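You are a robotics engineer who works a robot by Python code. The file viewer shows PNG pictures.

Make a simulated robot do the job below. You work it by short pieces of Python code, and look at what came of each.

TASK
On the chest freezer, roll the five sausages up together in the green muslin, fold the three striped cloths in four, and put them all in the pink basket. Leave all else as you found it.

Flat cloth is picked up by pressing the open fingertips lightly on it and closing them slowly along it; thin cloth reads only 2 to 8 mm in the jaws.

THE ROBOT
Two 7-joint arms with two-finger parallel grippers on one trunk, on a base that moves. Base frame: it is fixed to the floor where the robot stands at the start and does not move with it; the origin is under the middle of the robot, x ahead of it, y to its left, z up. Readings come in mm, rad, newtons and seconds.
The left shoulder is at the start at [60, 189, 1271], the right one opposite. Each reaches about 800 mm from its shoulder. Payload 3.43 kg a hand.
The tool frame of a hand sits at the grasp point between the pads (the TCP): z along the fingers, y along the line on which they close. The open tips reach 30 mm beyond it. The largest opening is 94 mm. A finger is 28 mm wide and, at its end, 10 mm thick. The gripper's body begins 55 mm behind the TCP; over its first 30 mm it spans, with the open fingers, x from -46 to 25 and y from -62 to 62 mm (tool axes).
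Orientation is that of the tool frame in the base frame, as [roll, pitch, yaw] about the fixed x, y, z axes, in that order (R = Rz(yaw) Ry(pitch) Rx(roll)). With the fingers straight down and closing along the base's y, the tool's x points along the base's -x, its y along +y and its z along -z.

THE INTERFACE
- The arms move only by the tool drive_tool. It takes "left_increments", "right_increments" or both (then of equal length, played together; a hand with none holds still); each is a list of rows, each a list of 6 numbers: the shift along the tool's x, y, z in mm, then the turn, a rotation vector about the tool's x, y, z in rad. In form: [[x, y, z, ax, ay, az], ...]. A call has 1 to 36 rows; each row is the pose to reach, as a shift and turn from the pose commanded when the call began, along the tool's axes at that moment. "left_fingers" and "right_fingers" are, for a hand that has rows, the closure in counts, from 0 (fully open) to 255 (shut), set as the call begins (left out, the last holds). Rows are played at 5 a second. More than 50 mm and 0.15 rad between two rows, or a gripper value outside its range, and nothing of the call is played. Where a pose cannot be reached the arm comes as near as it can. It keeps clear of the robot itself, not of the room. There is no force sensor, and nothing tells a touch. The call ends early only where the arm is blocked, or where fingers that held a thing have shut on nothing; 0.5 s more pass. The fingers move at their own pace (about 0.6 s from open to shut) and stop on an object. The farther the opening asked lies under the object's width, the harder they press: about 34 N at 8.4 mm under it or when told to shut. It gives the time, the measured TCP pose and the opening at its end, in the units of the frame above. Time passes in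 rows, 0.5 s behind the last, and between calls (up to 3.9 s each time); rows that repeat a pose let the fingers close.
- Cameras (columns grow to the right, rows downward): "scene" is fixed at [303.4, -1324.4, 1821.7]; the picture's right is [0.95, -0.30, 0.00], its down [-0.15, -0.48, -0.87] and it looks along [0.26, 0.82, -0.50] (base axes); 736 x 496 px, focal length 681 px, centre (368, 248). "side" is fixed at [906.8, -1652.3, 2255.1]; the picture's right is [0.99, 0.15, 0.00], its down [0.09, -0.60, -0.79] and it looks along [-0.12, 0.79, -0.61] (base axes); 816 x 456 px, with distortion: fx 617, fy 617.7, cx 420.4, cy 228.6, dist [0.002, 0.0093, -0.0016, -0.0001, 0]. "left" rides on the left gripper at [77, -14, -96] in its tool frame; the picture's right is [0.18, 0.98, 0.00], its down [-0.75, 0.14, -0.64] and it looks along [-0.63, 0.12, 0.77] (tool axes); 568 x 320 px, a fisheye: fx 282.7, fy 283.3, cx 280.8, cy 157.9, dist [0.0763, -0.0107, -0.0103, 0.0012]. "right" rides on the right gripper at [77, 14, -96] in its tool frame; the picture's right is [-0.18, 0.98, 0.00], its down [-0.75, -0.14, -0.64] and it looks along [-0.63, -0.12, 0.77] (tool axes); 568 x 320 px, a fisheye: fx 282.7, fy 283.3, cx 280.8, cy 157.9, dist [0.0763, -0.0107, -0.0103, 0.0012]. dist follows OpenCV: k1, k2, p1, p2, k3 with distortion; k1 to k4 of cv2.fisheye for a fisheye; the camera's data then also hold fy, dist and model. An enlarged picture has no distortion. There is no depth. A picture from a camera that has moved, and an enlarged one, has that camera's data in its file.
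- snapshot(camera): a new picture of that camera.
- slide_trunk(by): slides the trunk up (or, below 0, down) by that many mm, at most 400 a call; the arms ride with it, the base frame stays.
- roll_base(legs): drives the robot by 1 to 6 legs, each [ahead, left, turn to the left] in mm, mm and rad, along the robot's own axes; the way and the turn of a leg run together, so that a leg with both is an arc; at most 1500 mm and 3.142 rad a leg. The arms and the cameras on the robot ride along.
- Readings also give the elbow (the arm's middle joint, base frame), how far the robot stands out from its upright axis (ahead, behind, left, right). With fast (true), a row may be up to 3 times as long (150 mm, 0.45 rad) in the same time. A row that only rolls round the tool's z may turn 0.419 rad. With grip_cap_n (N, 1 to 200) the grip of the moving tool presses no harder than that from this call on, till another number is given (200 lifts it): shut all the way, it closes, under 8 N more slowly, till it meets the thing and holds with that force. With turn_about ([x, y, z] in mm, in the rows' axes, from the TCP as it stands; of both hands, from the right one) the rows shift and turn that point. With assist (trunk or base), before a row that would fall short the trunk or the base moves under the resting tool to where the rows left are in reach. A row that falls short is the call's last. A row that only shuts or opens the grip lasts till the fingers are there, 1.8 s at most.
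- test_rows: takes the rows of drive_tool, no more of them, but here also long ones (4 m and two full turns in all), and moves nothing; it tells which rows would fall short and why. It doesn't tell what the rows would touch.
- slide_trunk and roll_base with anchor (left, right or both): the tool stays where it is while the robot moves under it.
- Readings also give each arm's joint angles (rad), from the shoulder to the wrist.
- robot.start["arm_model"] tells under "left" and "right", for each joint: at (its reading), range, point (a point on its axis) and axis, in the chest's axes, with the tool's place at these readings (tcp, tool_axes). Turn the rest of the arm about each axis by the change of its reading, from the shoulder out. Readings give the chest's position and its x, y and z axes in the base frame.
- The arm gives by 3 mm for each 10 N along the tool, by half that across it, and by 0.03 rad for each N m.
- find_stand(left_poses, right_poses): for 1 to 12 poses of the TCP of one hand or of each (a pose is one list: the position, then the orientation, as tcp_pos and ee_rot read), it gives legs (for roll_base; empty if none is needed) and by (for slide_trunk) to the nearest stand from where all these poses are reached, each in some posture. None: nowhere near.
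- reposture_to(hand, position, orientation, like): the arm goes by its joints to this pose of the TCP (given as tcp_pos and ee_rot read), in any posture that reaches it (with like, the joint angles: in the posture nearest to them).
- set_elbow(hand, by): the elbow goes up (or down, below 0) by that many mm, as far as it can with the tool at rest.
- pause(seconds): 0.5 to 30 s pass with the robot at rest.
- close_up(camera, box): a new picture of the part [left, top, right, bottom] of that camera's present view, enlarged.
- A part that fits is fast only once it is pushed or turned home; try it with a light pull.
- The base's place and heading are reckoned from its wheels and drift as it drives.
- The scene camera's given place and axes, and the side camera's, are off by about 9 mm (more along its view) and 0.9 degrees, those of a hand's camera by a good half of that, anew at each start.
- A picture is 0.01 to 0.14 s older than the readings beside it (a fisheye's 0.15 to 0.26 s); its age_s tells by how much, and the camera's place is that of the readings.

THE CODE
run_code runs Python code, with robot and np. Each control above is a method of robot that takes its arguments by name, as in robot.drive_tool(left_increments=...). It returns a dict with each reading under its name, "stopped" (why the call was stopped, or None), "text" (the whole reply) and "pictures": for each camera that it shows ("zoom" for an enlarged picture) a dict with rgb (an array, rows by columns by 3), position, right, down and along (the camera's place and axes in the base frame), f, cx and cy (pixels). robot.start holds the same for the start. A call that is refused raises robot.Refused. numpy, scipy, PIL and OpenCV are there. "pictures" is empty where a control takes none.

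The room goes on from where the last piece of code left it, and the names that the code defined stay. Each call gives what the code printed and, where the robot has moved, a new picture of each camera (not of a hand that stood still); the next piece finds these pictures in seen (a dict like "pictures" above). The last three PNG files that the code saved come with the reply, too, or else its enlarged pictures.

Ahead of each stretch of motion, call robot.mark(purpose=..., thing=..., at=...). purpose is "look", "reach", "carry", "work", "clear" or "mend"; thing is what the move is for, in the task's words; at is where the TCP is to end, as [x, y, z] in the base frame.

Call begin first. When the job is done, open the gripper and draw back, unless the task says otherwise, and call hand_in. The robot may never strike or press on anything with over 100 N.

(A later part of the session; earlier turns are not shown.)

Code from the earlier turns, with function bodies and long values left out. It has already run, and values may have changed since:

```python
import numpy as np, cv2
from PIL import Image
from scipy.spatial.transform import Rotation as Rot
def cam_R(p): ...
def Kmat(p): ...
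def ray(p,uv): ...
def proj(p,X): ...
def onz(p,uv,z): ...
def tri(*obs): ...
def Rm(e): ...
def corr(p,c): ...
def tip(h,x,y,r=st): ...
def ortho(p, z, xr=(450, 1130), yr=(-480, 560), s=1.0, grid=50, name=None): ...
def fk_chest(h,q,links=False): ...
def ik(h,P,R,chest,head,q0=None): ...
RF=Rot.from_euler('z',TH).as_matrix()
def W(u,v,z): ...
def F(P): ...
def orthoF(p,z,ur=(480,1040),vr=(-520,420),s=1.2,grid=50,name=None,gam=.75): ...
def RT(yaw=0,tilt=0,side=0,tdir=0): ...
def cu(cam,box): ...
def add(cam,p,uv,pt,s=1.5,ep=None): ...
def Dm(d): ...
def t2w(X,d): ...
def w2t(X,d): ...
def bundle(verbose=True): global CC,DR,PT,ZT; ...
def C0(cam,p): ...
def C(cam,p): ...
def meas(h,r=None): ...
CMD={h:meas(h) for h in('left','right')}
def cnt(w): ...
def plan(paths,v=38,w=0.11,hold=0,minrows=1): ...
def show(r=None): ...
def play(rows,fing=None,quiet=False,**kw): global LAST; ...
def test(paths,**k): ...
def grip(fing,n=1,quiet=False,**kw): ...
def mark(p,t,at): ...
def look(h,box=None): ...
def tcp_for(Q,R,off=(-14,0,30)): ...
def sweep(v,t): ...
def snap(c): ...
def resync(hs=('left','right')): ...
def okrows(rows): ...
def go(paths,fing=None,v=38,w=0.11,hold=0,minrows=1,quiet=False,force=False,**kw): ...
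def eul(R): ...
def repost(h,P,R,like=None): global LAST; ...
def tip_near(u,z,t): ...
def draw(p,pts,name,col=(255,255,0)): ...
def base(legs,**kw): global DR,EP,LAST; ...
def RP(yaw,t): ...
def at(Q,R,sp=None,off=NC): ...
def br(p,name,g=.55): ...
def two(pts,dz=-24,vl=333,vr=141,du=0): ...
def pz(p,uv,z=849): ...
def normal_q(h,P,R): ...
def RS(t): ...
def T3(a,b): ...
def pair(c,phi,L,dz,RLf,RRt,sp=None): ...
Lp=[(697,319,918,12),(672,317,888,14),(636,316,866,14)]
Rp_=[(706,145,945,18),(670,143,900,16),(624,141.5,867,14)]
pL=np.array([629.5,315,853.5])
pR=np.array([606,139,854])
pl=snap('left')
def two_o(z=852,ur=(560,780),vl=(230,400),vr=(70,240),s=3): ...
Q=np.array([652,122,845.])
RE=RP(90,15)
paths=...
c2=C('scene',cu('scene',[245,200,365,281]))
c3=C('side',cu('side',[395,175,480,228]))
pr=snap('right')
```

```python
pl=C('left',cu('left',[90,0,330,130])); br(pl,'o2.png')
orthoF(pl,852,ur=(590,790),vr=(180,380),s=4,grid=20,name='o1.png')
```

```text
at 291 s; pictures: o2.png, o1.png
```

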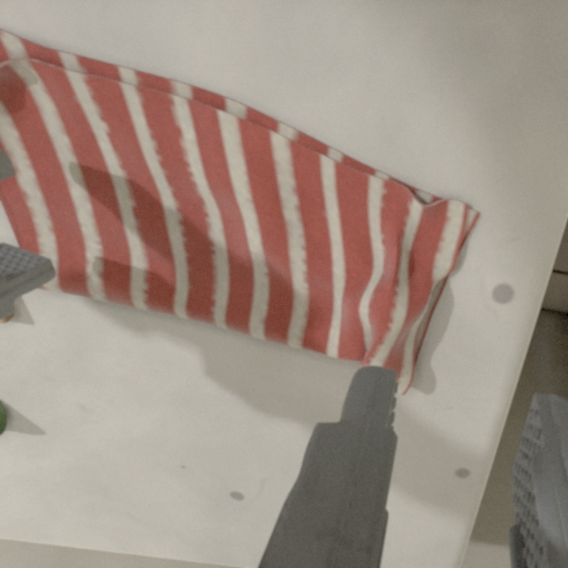

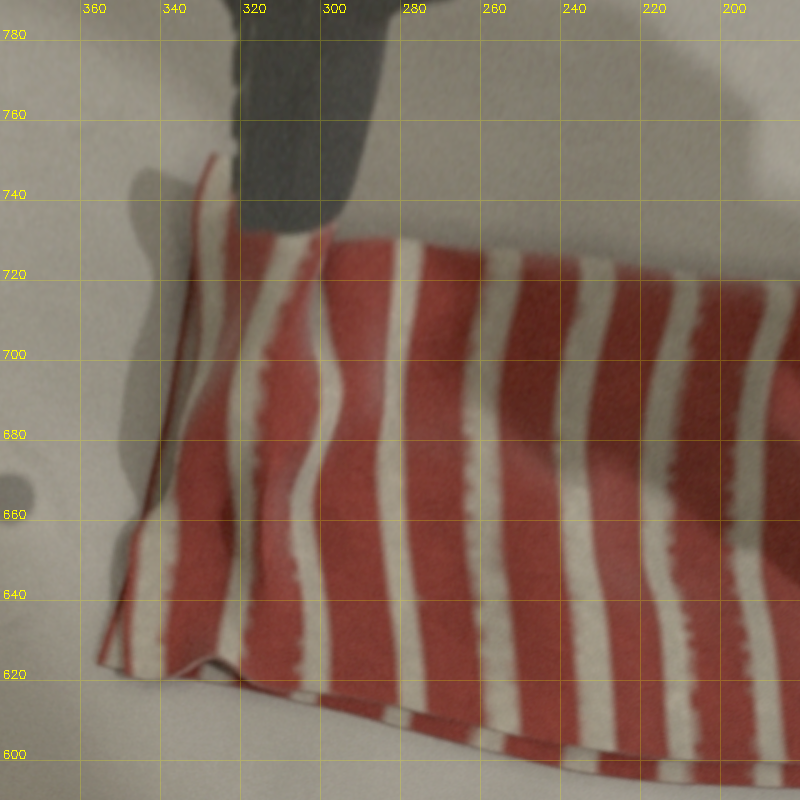

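```python
Q=np.array([651,125,846.]); RE=RP(88,15)
mark('reach','red striped cloth',at(Q,RE)[0])
go({'right':[at(Q+[0,0,12],RE,16),at(Q,RE,8)]})
go({'right':[at(Q,RE)]},fing={'right':0},grip_cap_n=14,hold=4)
pr=C('right',cu('right',[150,10,420,190])); br(pr,'o1.png')
c2=C('scene',cu('scene',[255,215,345,276])); br(c2,'o2.png')
```

```text
left F [ 599.1  350.9 1071.6] cmd-err [ 0.5  0.9 -0.4] rot [-0.006, -0.001, 0.0] w 33.9 q [0.29, 0.28, 0.47, 2.12, 0.46, 0.12, -0.74]
right F [651.1 131.  883.3] cmd-err [-0.1  0.2  4.7] rot [-0.002, 0.002, -0.0] w 37.8 q [-0.47, 1.22, 0.1, 1.6, -1.96, -0.25, 0.92]
t 292.7 stopped None chest z 1279.2
left F [ 598.8  351.  1071.8] cmd-err [ 0.2  1.  -0.2] rot [-0.006, -0.001, 0.0] w 33.9 q [0.29, 0.28, 0.47, 2.12, 0.46, 0.12, -0.74]
right F [651.2 131.  883.3] cmd-err [0.  0.2 4.7] rot [0.0, -0.003, -0.004] w 10.6 q [-0.47, 1.22, 0.12, 1.59, -1.92, -0.24, 0.88]
t 295.4 stopped None chest z 1279.1
at 295 s; pictures: scene, right, side, o1.png, o2.png
```

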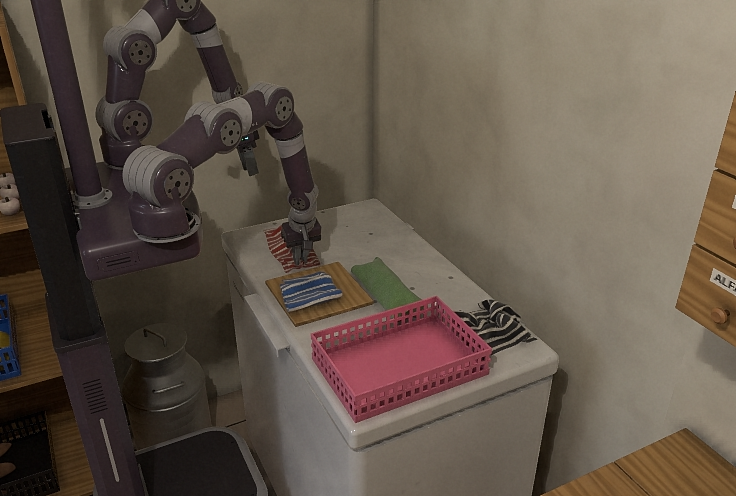

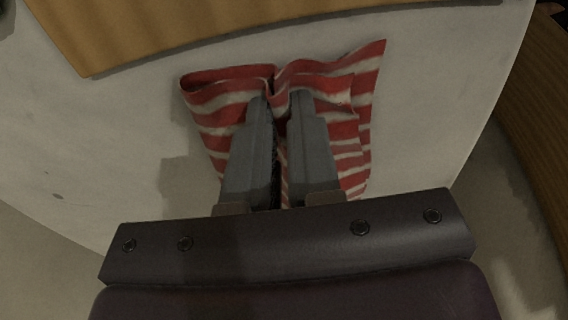

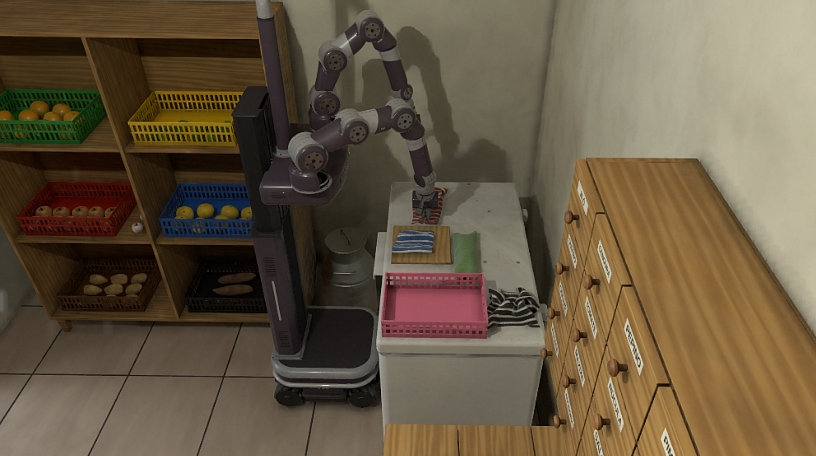

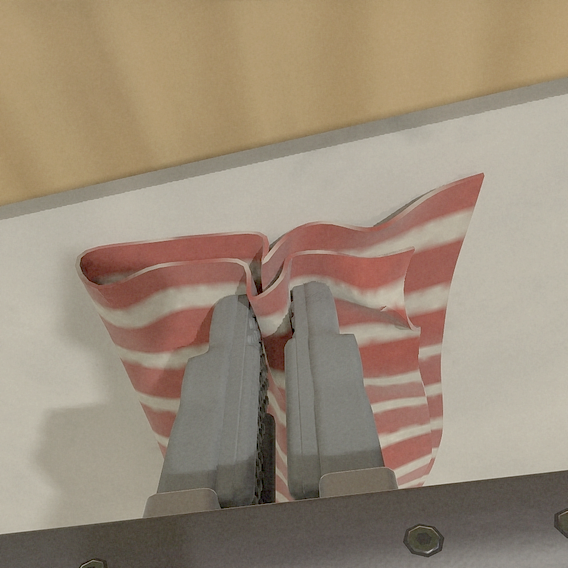

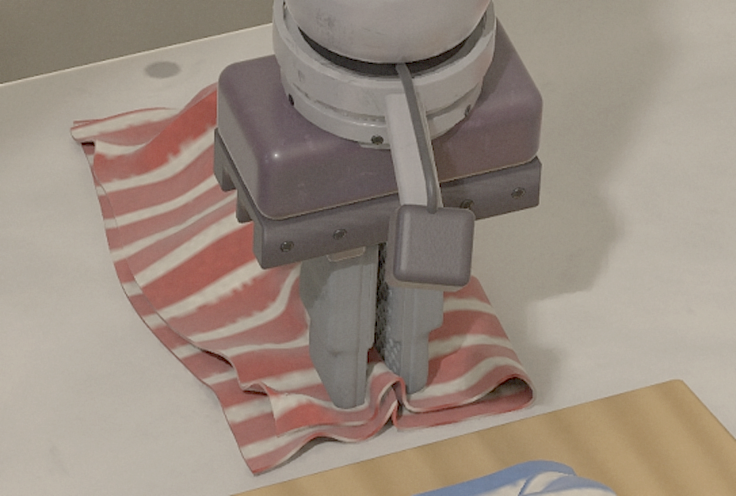

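```python
go({'right':[at(Q+[0,0,2.5],RE)]},fing={'right':0},grip_cap_n=28,hold=2)
pr=C('right',cu('right',[150,10,420,190])); br(pr,'o1.png')
R0_=RP(0,10)
path=[at(np.array([655,150,900.]),RP(88,12),22),at(np.array([660,170,1010.]),RP(80,8),30),at(np.array([650,130,1125.]),RP(65,5),32),at(np.array([600,-40,1140.]),RP(30,3)),at(np.array([552,-178,1120.]),RP(0,0),30),at(np.array([548,-178,1092.]),RP(0,0),18)]
test({'right':path})
```

```text
left F [ 598.9  351.  1071.8] cmd-err [ 0.3  1.  -0.2] rot [-0.006, -0.001, 0.0] w 33.9 q [0.29, 0.28, 0.47, 2.12, 0.46, 0.12, -0.74]
right F [651.1 130.9 883.5] cmd-err [-0.1  0.1  2.4] rot [0.0, -0.003, 0.004] w 9.9 q [-0.47, 1.21, 0.12, 1.59, -1.92, -0.24, 0.88]
t 296.3 stopped None chest z 1279.0
24 rows: right hand would fall short: row 7, 8, 9, 10, 11, 12, 13, 14, 15, 16, 17, 18, 19, 20, 21, 22, 23, 24 (row 7: joint 5 at its end (1 is at the shoulder); short by 21.0 mm and 0.035 rad; another posture of the arm reaches the last pose; with assist the robot looks for a place from which the rows are in reach)
at 296 s; pictures: scene, side, o1.png
```

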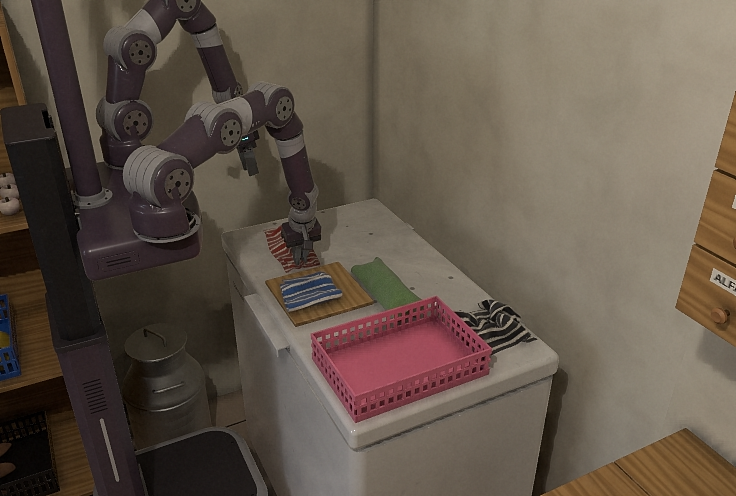

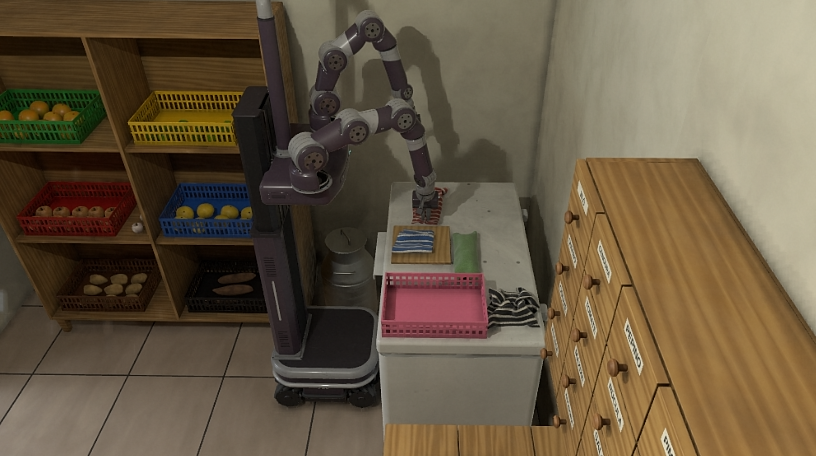

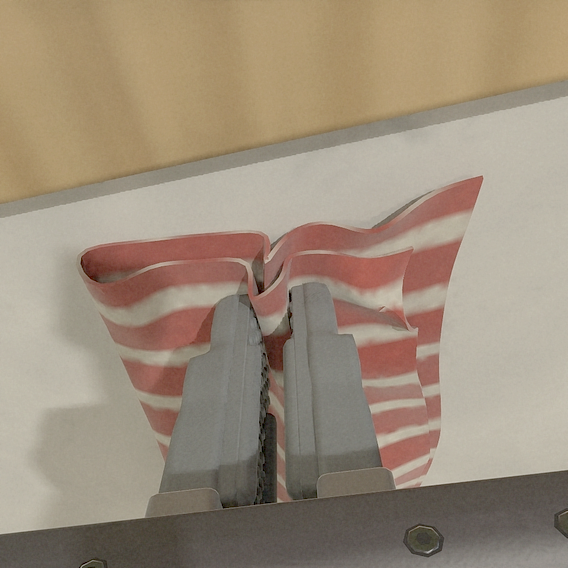

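```python
for t1,d1,t2,d2 in [(20,45,22,30),(24,30,24,25),(18,30,18,20),(15,20,12,20),(26,40,28,30)]:
    path=[at(np.array([655,145,890.]),RT(88,t1,tdir=d1),22),at(np.array([660,165,1000.]),RT(80,t2,tdir=d2),30),at(np.array([650,130,1125.]),RT(65,10,tdir=25),32),at(np.array([600,-40,1140.]),RP(30,3)),at(np.array([552,-178,1120.]),RP(0,0),30),at(np.array([548,-178,1092.]),RP(0,0),18)]
    print(t1,d1,t2,d2); test({'right':path})
```

```text
20 45 22 30
24 rows: every row is in reach
24 30 24 25
25 rows: every row is in reach
18 30 18 20
24 rows: every row is in reach
15 20 12 20
25 rows: every row is in reach
26 40 28 30
25 rows: every row is in reach
at 296 s; pictures: scene, side
```

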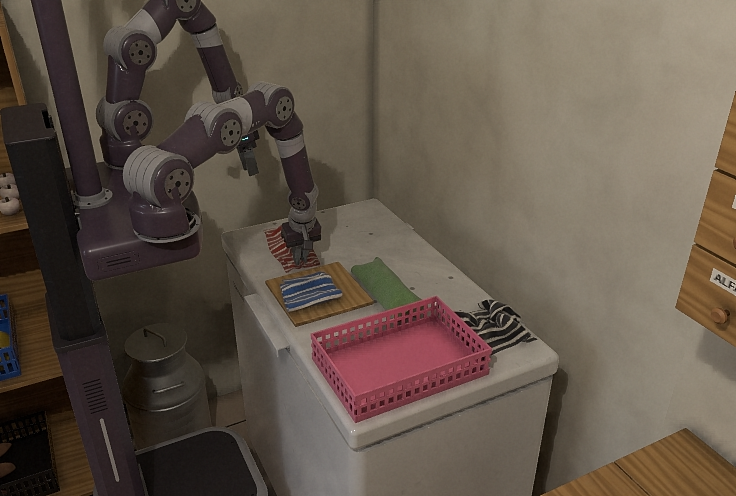

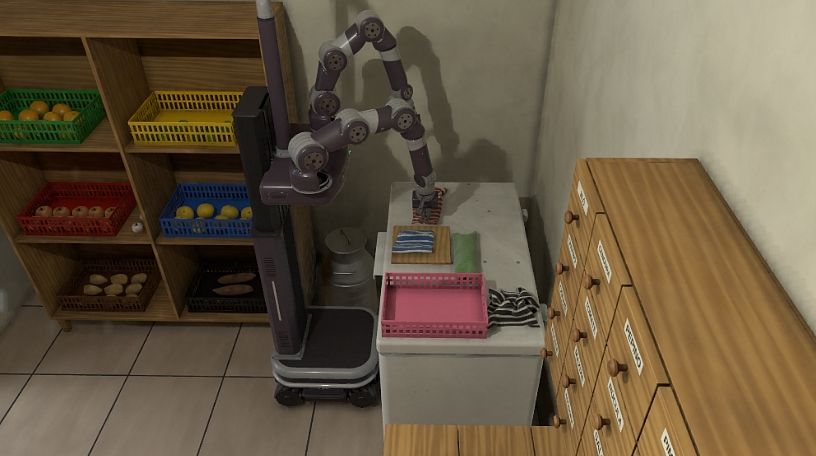

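```python
path=[at(np.array([655,145,890.]),RT(88,18,tdir=30),20),at(np.array([660,165,1000.]),RT(80,18,tdir=20),28),at(np.array([650,130,1130.]),RT(65,10,tdir=25),30),at(np.array([600,-30,1145.]),RP(30,3),34),at(np.array([556,-150,1135.]),RP(4,0),30),at(np.array([550,-174,1115.]),RP(0,0),14)]
mark('work','red striped cloth',path[-1][0])
go({'right':path})
c2=C('scene',cu('scene',[250,180,400,340])); br(c2,'o2.png')
c3=C('side',cu('side',[370,170,490,290])); br(c3,'o3.png')
pr=C('right',cu('right',[130,0,430,190])); br(pr,'o1.png')
```

```text
left F [ 599.   350.2 1072.4] cmd-err [0.4 0.2 0.4] rot [-0.006, -0.001, 0.002] w 33.9 q [0.29, 0.28, 0.47, 2.12, 0.46, 0.12, -0.74]
right F [ 563.7 -175.3 1145.7] cmd-err [-0.3 -1.3  0.7] rot [-0.002, 0.003, 0.001] w 9.0 q [0.24, 0.31, -0.03, 2.37, -0.0, 0.49, -0.24]
t 301.9 stopped None chest z 1278.9
at 302 s; pictures: scene, right, side, o2.png, o3.png, o1.png
```

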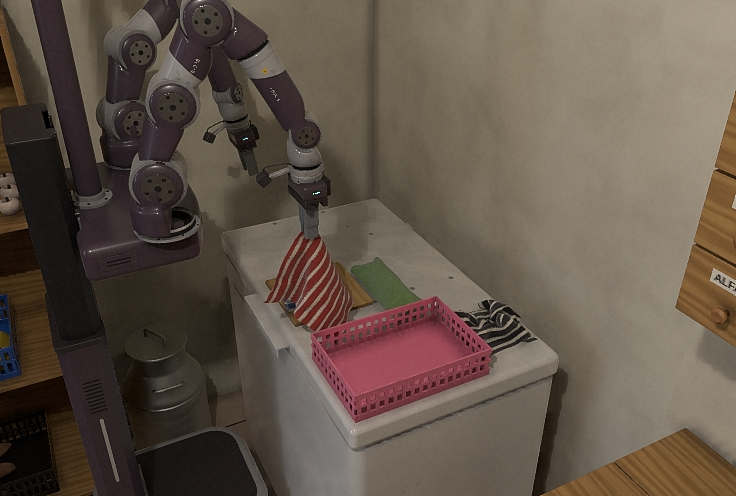

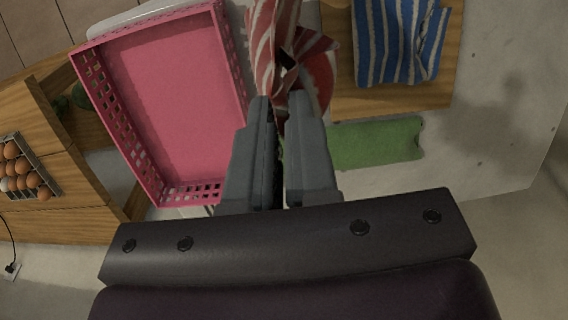

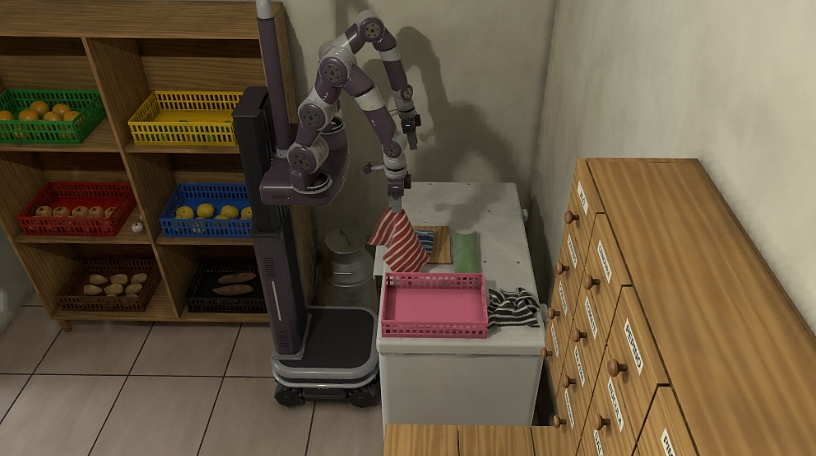

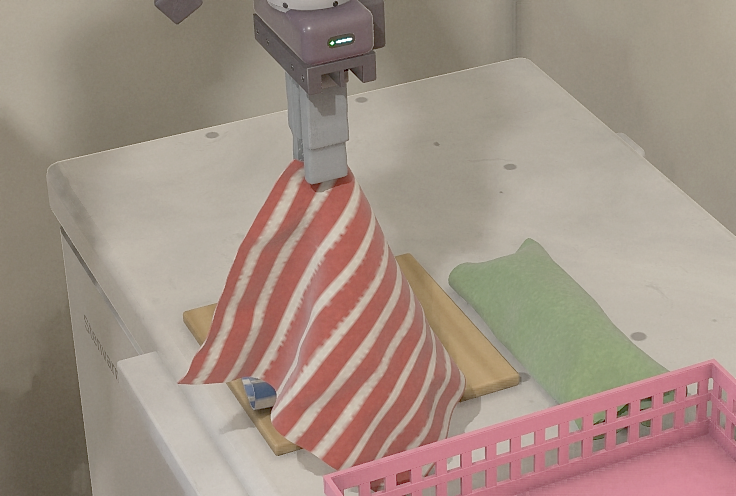

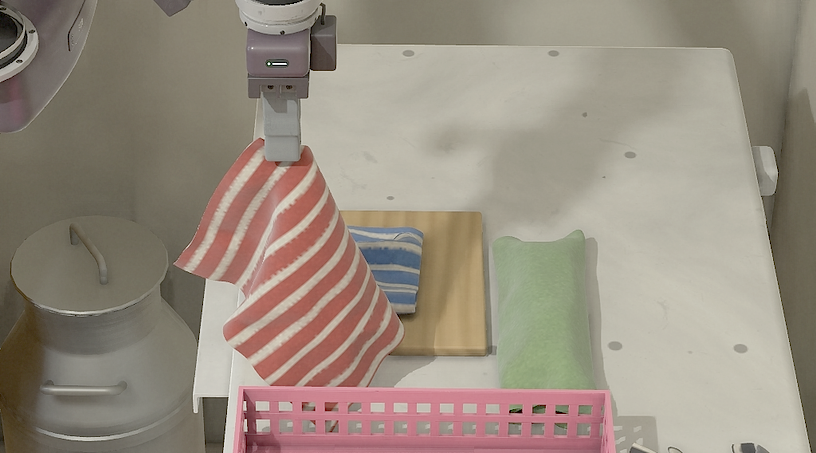

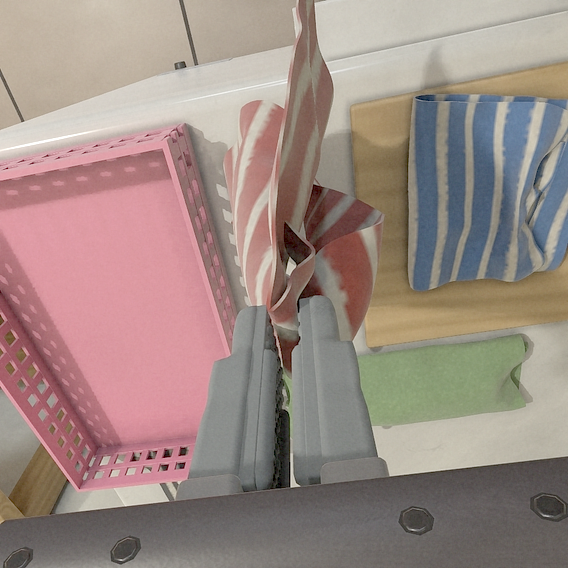

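```python
print('corner',T3((c2,(179,383)),(c3,(174,263))))
print('top',T3((c2,(297,161)),(c3,(260,139))))
print('b1',T3((c2,(272,425)),(c3,(223,335))))
print('r',T3((c2,(465,385)),(c3,(403,333))))
c2=C('scene',cu('scene',[255,225,365,345])); br(c2,'o2.png')
pr=C('right',cu('right',[220,0,350,130])); br(pr,'o1.png')
pl=C('left',cu('left',[0,0,200,160])); br(pl,'o3.png')
```

```text
corner (array([ 459.3, -129.8,  949.4]), [6.8, 6.8])
top (array([ 543.3, -177. , 1127.6]), [0.6, 0.6])
b1 (array([ 506., -198.,  933.]), [0.6, 0.6])
r (array([ 664.2, -178.2,  911.8]), [6.0, 6.0])
at 306 s; pictures: o2.png, o1.png, o3.png
```

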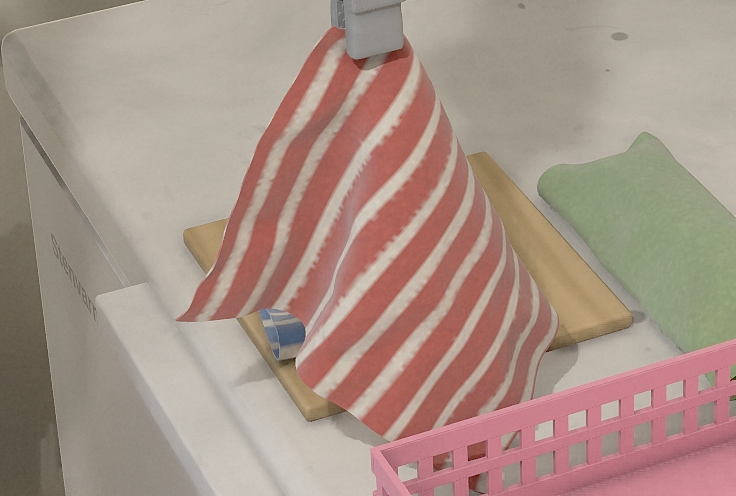

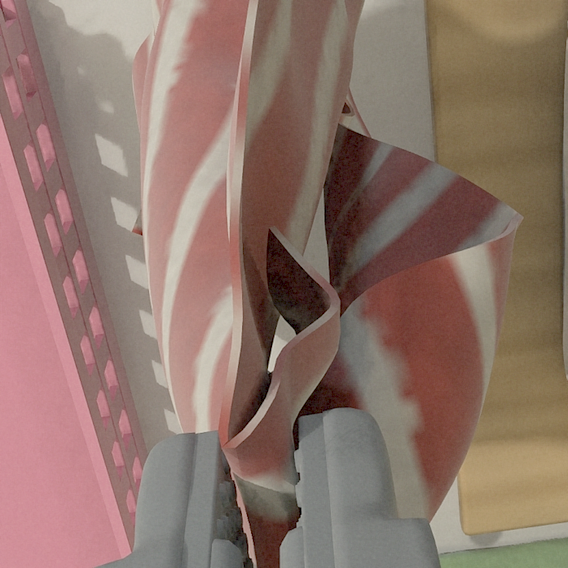

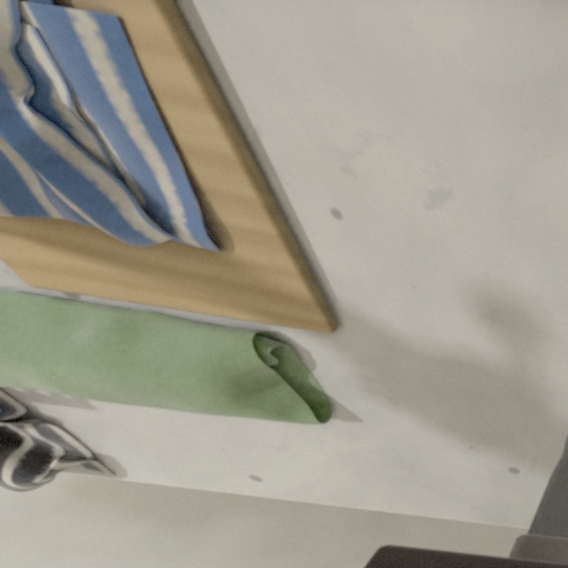

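```python
c2=C('scene',cu('scene',[250,180,400,340])); c3=C('side',cu('side',[370,170,490,290])); br(c2,'o2.png'); br(c3,'o3.png')
# room corner line
s2=snap('scene'); s3=snap('side')
def plane(p,a,b):
    o1,d1=ray(p,a); o2,d2=ray(p,b); n=np.cross(d1,d2); n/=np.linalg.norm(n); return n,n@o1
try:
    n1,k1=plane(s2,(373,20),(373,180)); n2,k2=plane(s3,(558,20),(532,200))
    print('room corner',F(np.linalg.solve(np.array([n1,n2,[0,0,1]]),[k1,k2,1000])))
except Exception as ex: print(ex, ray(s2,(373,20)))
RLg=RT(-90,60,tdir=-90); print(np.round(RF.T@RLg,2))
pr_=[at(np.array([600,-90,1170.]),RP(-30,0),30),at(np.array([660,20,1190.]),RP(-75,0),25),at(np.array([675,55,1190.]),RP(-90,0),15)]
pl_=[(np.array([640,340,1080.]),RT(-30,20,tdir=-60)),(np.array([670,290,1075.]),RT(-70,48,tdir=-85)),(np.array([675,240,1070.]),RLg)]
test({'left':pl_,'right':pr_},w=0.12)
```

```text
room corner [1167.1  709.5 1000. ]
[[-0.   1.   0. ]
 [ 0.5  0.  -0.9]
 [-0.9 -0.  -0.5]]
17 rows: left hand would fall short: row 13, 14, 15, 16, 17 (row 13: joint 6 at its end (1 is at the shoulder); short by 9.0 mm and 0.105 rad; another posture of the arm reaches the last pose; with assist the robot looks for a place from which the rows are in reach)
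at 306 s; pictures: scene, side, o2.png, o3.png
```

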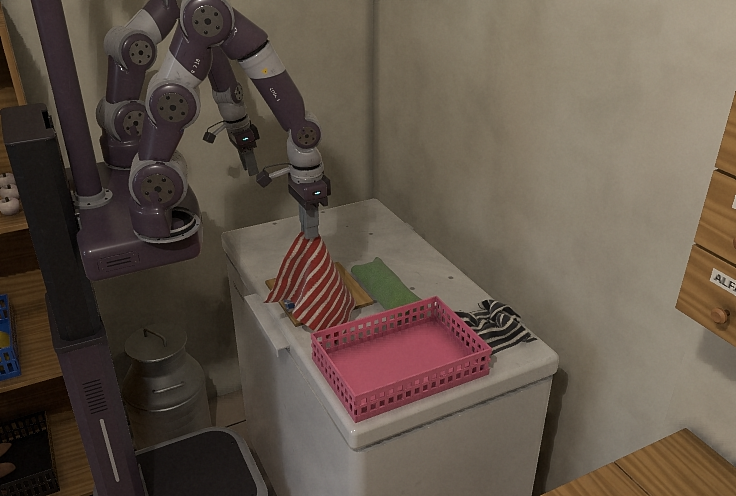

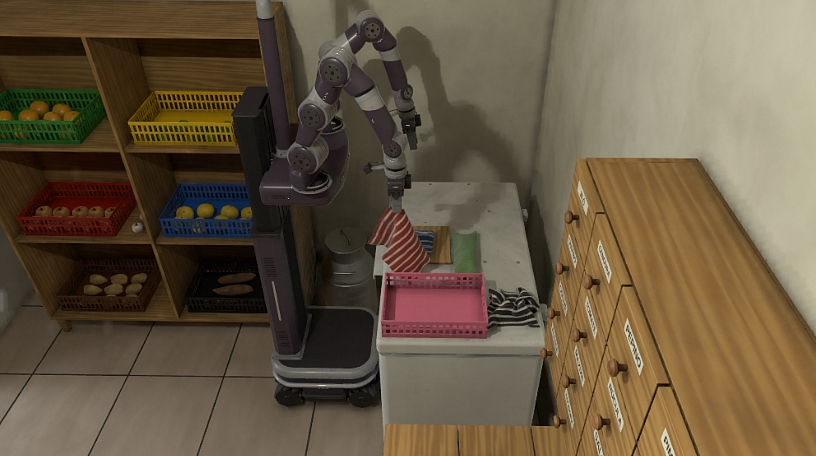

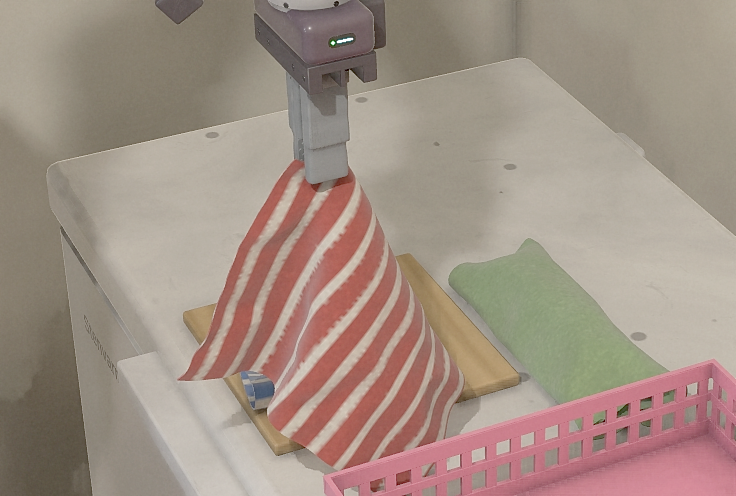

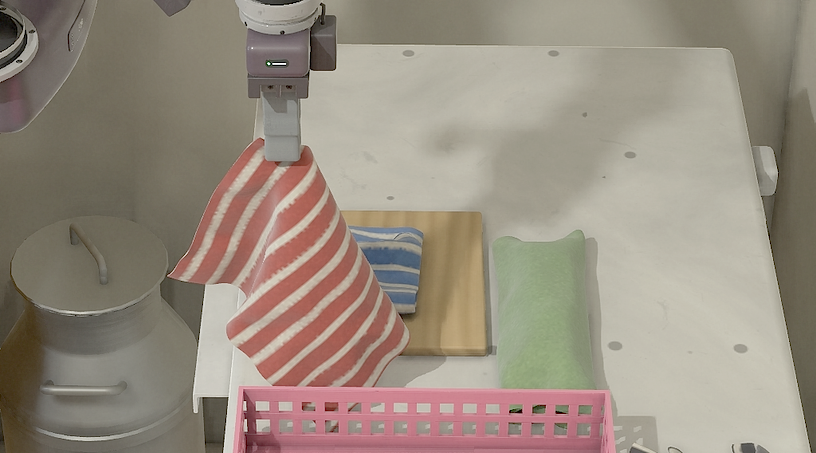

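```python
print('D',T3((c2,(178,380)),(c3,(167,277))))
print([np.round(j['range'],2).tolist() for j in robot.start['arm_model']['left']['joints']] if 'joints' in robot.start['arm_model']['left'] else robot.start['arm_model']['left'].keys())
az=-50; da=np.array([np.cos(np.radians(az)),np.sin(np.radians(az)),0])
tipH=np.array([715,20,1180.]); Dexp=tipH-da*95+[0,0,-158]
RLg=RP(az,52); zt=(RF.T@RLg)[:,2]
pr_=[at(np.array([590,-130,1165.]),RP(-12,0),26),at(np.array([690,-15,1180.]),RP(-42,0),24),at(tipH,RP(az,0),12)]
pl_=[(np.array([595,300,1085.]),RP(-15,22)),(np.array([590,210,1090.]),RP(-38,42)),(Dexp-zt*110,RLg)]
print(Dexp,pl_[-1][0])
test({'left':pl_,'right':pr_},w=0.12)
test({'left':pl_+[(Dexp,RLg)],'right':pr_+[pr_[-1]]},w=0.12)
```

```text
D (array([ 454.5, -151.8,  959.6]), [0.1, 0.1])
dict_keys(['at', 'range', 'point', 'axis', 'slides', 'tcp', 'tool_axes'])
[ 653.9   92.8 1022. ] [ 598.2  159.2 1089.7]
14 rows: right hand would fall short: row 11, 12, 13, 14 (row 11: joint 6 at its end (1 is at the shoulder); short by 3.0 mm and 0.017 rad; the last pose is in reach with the trunk moved by 50.0 mm; with assist the robot looks for a place from which the rows are in reach)
17 rows: right hand would fall short: row 11, 12, 13, 14, 15, 16, 17 (row 11: joint 6 at its end (1 is at the shoulder); short by 5.0 mm and 0.017 rad; the last pose is in reach with the trunk moved by 50.0 mm; with assist the robot looks for a place from which the rows are in reach)
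at 306 s; pictures: scene, side
```

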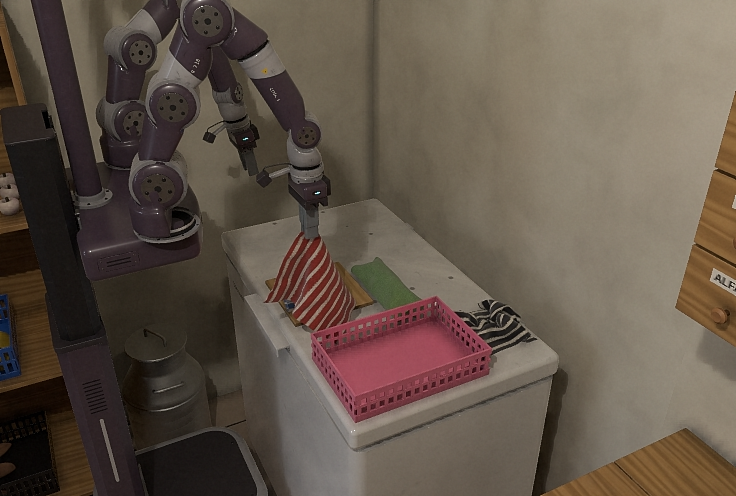

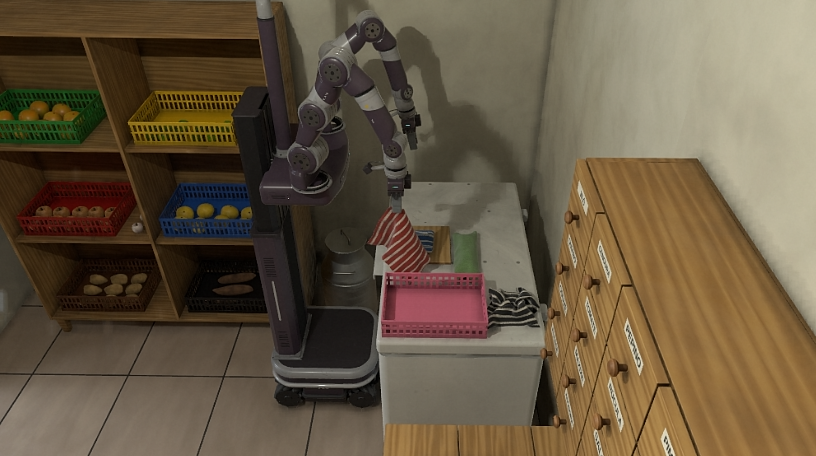

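```python
tipH=np.array([705,25,1165.]); Dexp=tipH-da*95+np.array([-da[1],da[0],0])*15+[0,0,-156]
RH=RT(az,9,tdir=5)
pr_=[at(np.array([585,-135,1160.]),RT(-12,3),26),at(np.array([680,-10,1165.]),RT(-42,8,tdir=5),24),at(tipH,RH,12)]
pl_=[(np.array([595,300,1080.]),RP(-15,22)),(np.array([590,220,1080.]),RP(-38,42)),(Dexp-zt*110,RLg)]
test({'left':pl_+[(Dexp,RLg)],'right':pr_+[pr_[-1]]},w=0.12)
sl=[(np.array([670,230,1110.]),RT(-70,25,tdir=-50)),(np.array([690,345,1150.]),RT(-90,5,tdir=0))]
sr=[at(np.array([715,90,1150.]),RT(-115,12,tdir=15)),at(np.array([720,175,1135.]),RT(-179,14,tdir=15))]
test({'left':pl_+[(Dexp,RLg)]+sl,'right':pr_+[pr_[-1]]+sr},w=0.14,v=45)
```

```text
17 rows: every row is in reach
Traceback (most recent call last):
  File "code128", line 8, in <module>
    test({'left':pl_+[(Dexp,RLg)]+sl,'right':pr_+[pr_[-1]]+sr},w=0.14,v=45)
    ~~~~^^^^^^^^^^^^^^^^^^^^^^^^^^^^^^^^^^^^^^^^^^^^^^^^^^^^^^^^^^^^^^^^^^^
  File "code15", line 63, in test
    t=robot.test_rows(**{h+'_increments':np.round(x,4).tolist() for h,x in rows.items()})
Refused: the rows must be a list of 1 to 36 entries
at 306 s; pictures: scene, side
```

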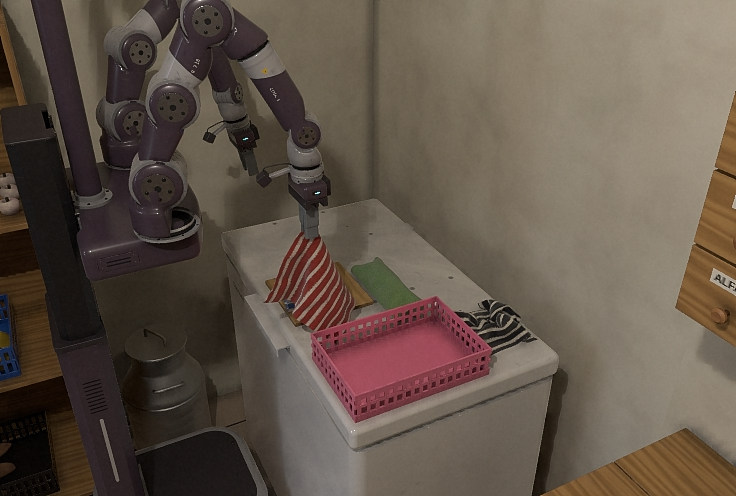

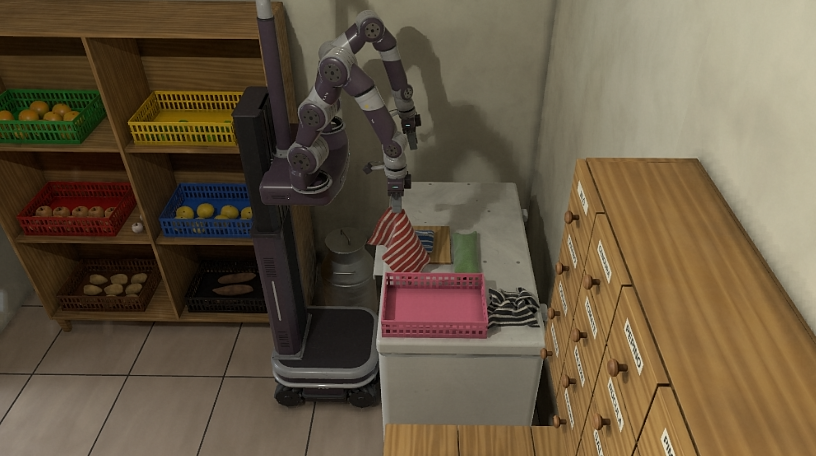

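```python
test({'left':pl_+[(Dexp,RLg)]+sl,'right':pr_+[pr_[-1]]+sr},w=0.3,v=90)
mark('mend','red striped cloth',pl_[-1][0])
go({'left':pl_,'right':pr_},fing={'left':56},w=0.09,hold=3)
c2=C('scene',cu('scene',[230,130,410,300])); c3=C('side',cu('side',[370,130,500,250])); br(c2,'o2.png'); br(c3,'o3.png')
pl=C('left',cu('left',[130,0,430,230])); br(pl,'o1.png')
```

```text
Traceback (most recent call last):
  File "code129", line 1, in <module>
    test({'left':pl_+[(Dexp,RLg)]+sl,'right':pr_+[pr_[-1]]+sr},w=0.3,v=90)
    ~~~~^^^^^^^^^^^^^^^^^^^^^^^^^^^^^^^^^^^^^^^^^^^^^^^^^^^^^^^^^^^^^^^^^^
  File "code15", line 63, in test
    t=robot.test_rows(**{h+'_increments':np.round(x,4).tolist() for h,x in rows.items()})
Refused: the rows must be a list of 1 to 36 entries
at 306 s; pictures: none, as the robot has not moved
```

```python
def tl(paths):
    a={}
    for h,ws in paths.items():
        P0,R0=CMD[h]; rows=[]
        for w_ in ws:
            P=W(*w_[0]); rows.append(list(R0.T@(P-P0))+list(Rot.from_matrix(R0.T@w_[1]).as_rotvec()))
        a[h+'_increments']=np.round(rows,4).tolist()
    print(robot.test_rows(**a)['text'][:500])
tl({'left':pl_+[(Dexp,RLg)]+sl,'right':pr_+[pr_[-1]]+sr})
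```

```text
right hand would fall short: row 6 (row 6: joint 7 at its end (1 is at the shoulder); short by 60.0 mm and 0.681 rad; another posture of the arm reaches the last pose; with assist the robot looks for a place from which the rows are in reach)
at 306 s; pictures: scene, side
```

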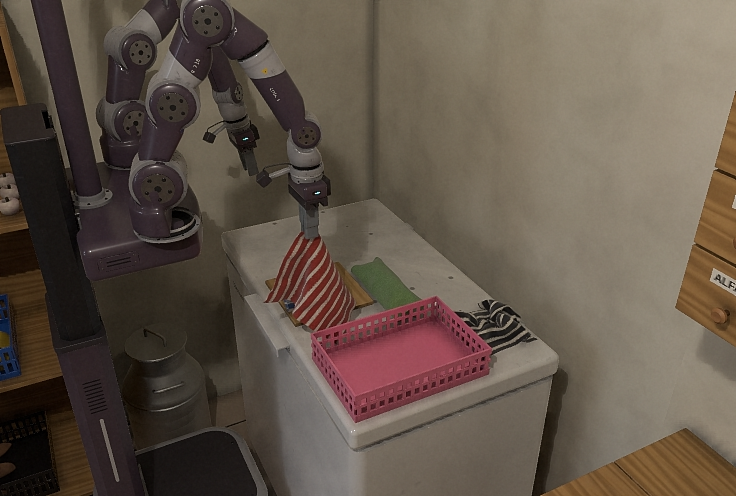

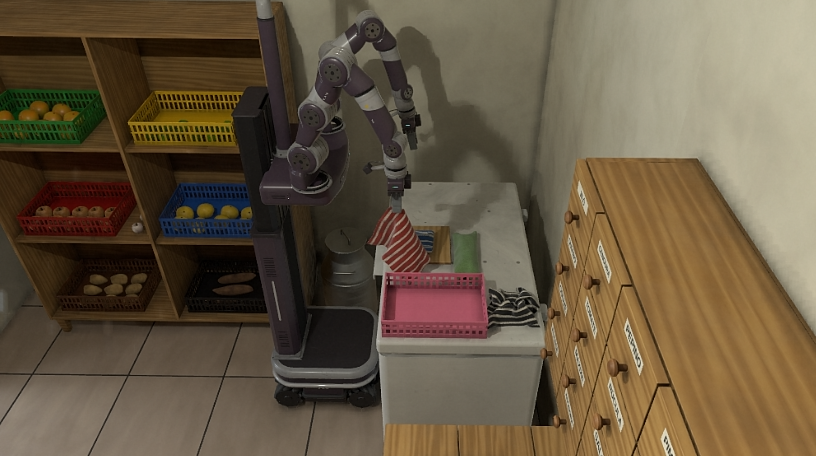

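```python
pr_=[at(np.array([556,-160,1185.]),RT(5,4),26),at(np.array([575,90,1192.]),RT(32,14,tdir=30),36),at(np.array([570,290,1182.]),RT(55,22,tdir=50),30),
     at(np.array([592,292,1140.]),RT(55,22,tdir=50),24),at(np.array([665,245,1045.]),RT(55,22,tdir=42),30),at(np.array([745,190,950.]),RT(55,22,tdir=33),30),at(np.array([815,142,880.]),RT(55,24,tdir=27),28)]
pw=(np.array([545,490,1060.]),RP(0,8))
pl_=[(np.array([585,400,1070.]),RP(0,10)),pw,pw,pw,pw,(np.array([560,440,1010.]),RP(0,12)),(np.array([570,390,970.]),RP(0,15))]
tl({'left':pl_,'right':pr_})
test({'left':pl_,'right':pr_})
```

```text
every row is in reach
33 rows: every row is in reach
at 306 s; pictures: scene, side
```

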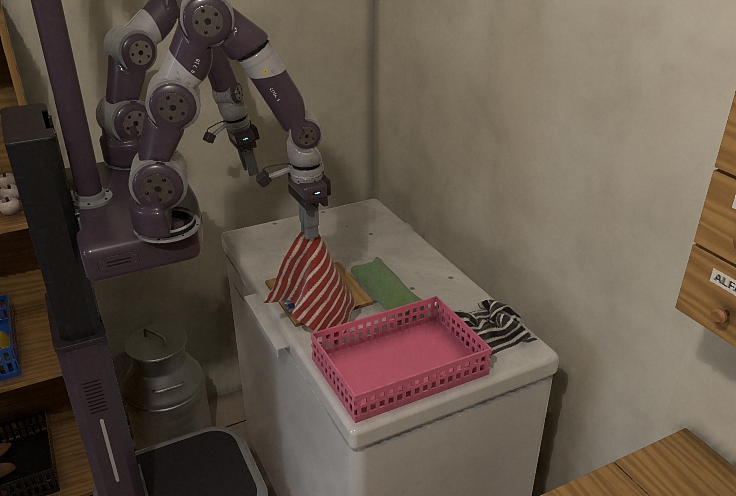

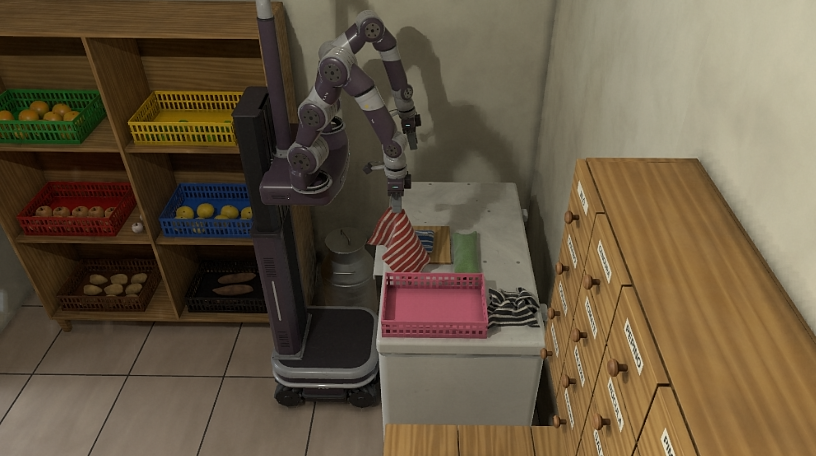

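```python
mark('mend','red striped cloth',pr_[2][0])
go({'left':pl_[:3],'right':pr_[:3]},w=0.1,hold=2)
c2=C('scene',cu('scene',[190,110,370,270])); br(c2,'o2.png')
c3=C('side',cu('side',[350,100,490,225])); br(c3,'o3.png')
```

```text
left F [ 544.7  490.4 1059.4] cmd-err [-0.3  0.4 -0.6] rot [-0.002, 0.002, -0.002] w 33.9 q [0.77, 0.29, 0.59, 1.91, 0.38, 0.27, -1.13]
right F [ 570.   292.4 1215.6] cmd-err [-0.1  0.3  0.6] rot [0.002, 0.003, 0.003] w 9.3 q [-0.97, 0.52, -0.08, 1.81, -0.06, 0.52, 0.06]
t 309.7 stopped None chest z 1279.0
at 310 s; pictures: scene, right, left, side, o2.png, o3.png
```

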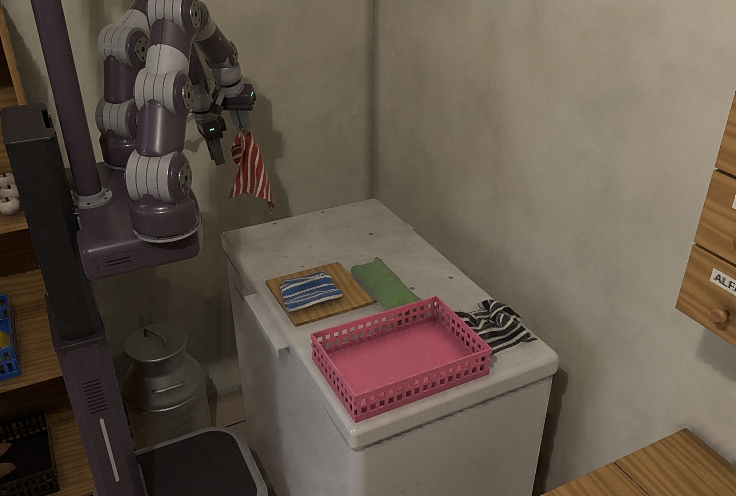

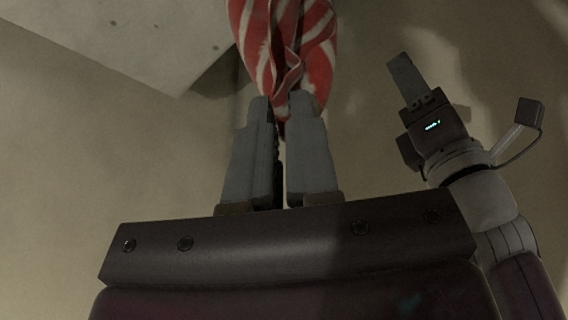

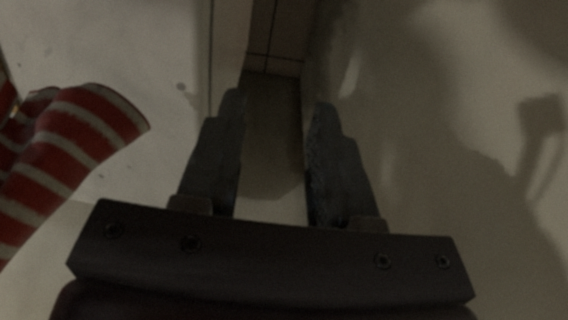

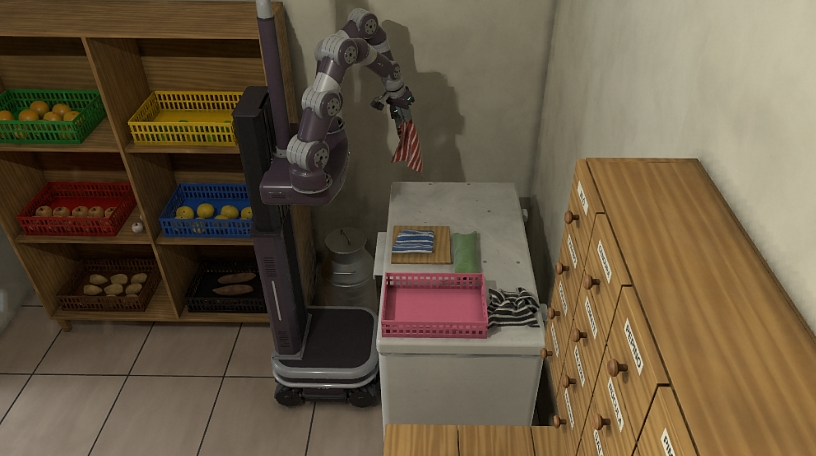

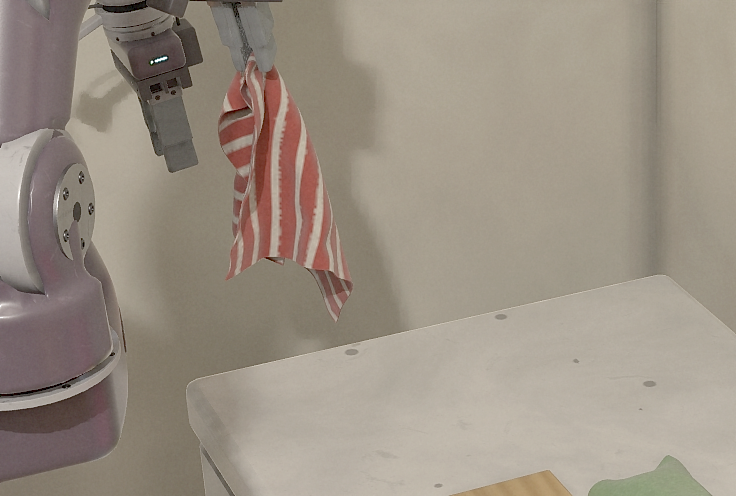

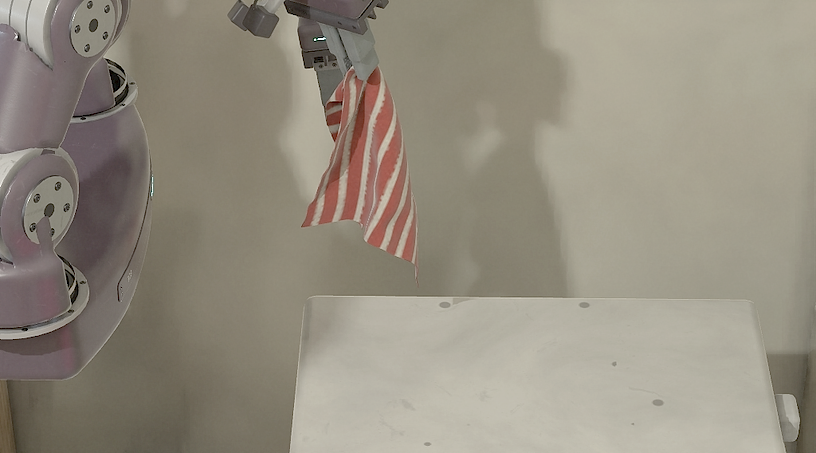

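```python
c2=C('scene',cu('scene',[190,120,330,240])); br(c2,'o2.png')
c3=C('side',cu('side',[360,110,470,195])); br(c3,'o3.png')
pl=C('left',cu('left',[0,20,230,280])); br(pl,'o1.png')
```

```text
at 314 s; pictures: o2.png, o3.png, o1.png
```

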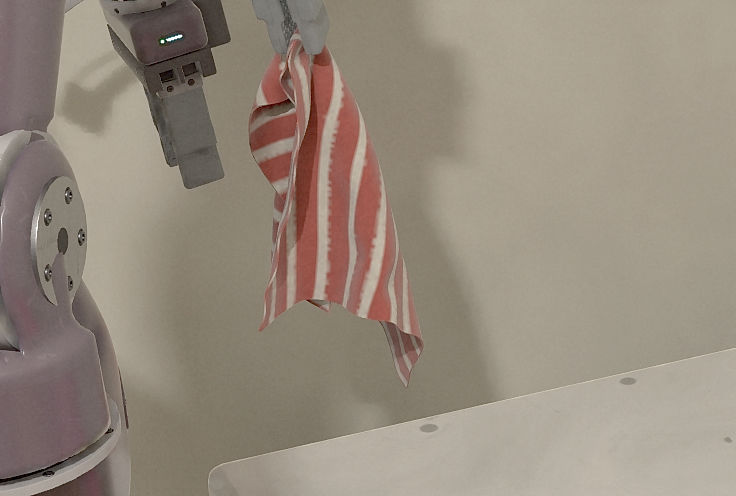

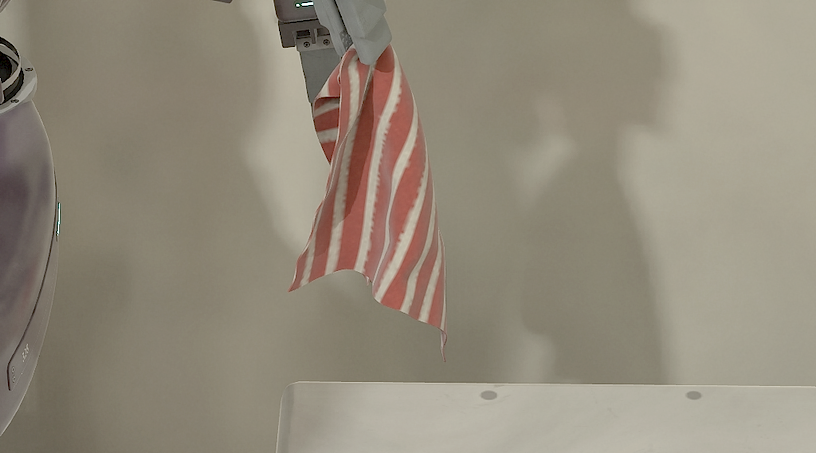

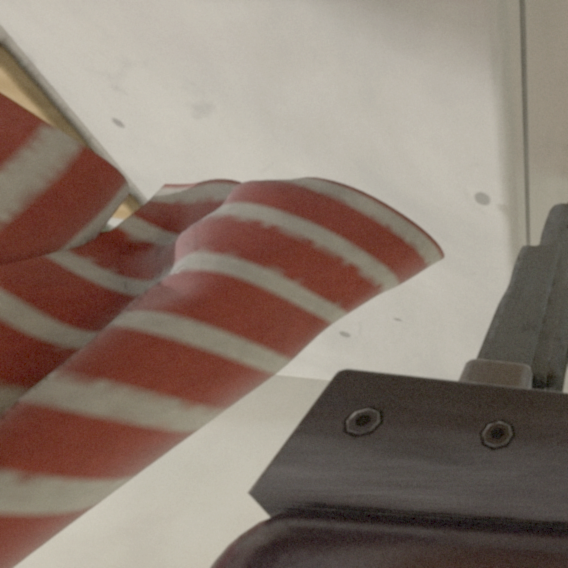

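```python
print('D',T3((c2,(260,331)),(c3,(289,292))))
print('C',T3((c2,(406,386)),(c3,(445,361))),T3((c2,(406,386)),(pl,(163,186))))
print('bend',T3((c2,(422,343)),(c3,(446,333))))
print('B?',T3((c2,(328,308)),(c3,(368,283))),T3((c2,(328,308)),(pl,(440,257))))
print('mid',T3((c2,(360,317)),(c3,(377,300))),T3((c2,(305,299)),(c3,(345,269))))
```

```text
D (array([ 523.1,  270.4, 1006.5]), [0.1, 0.1])
C (array([634.5, 323. , 915.1]), [0.4, 0.4]) (array([611.8, 247.2, 957.9]), [1.9, 1.9])
bend (array([635.6, 282.8, 965.8]), [0.9, 0.9])
B? (array([578.6, 301. , 996.6]), [0.8, 0.8]) (array([613.7, 391. , 962.4]), [13.7, 13.7])
mid (array([ 586.7,  258.4, 1007.6]), [0.0, 0.0]) (array([ 562.4,  298.1, 1009. ]), [0.1, 0.1])
at 314 s; pictures: none, as the robot has not moved
```

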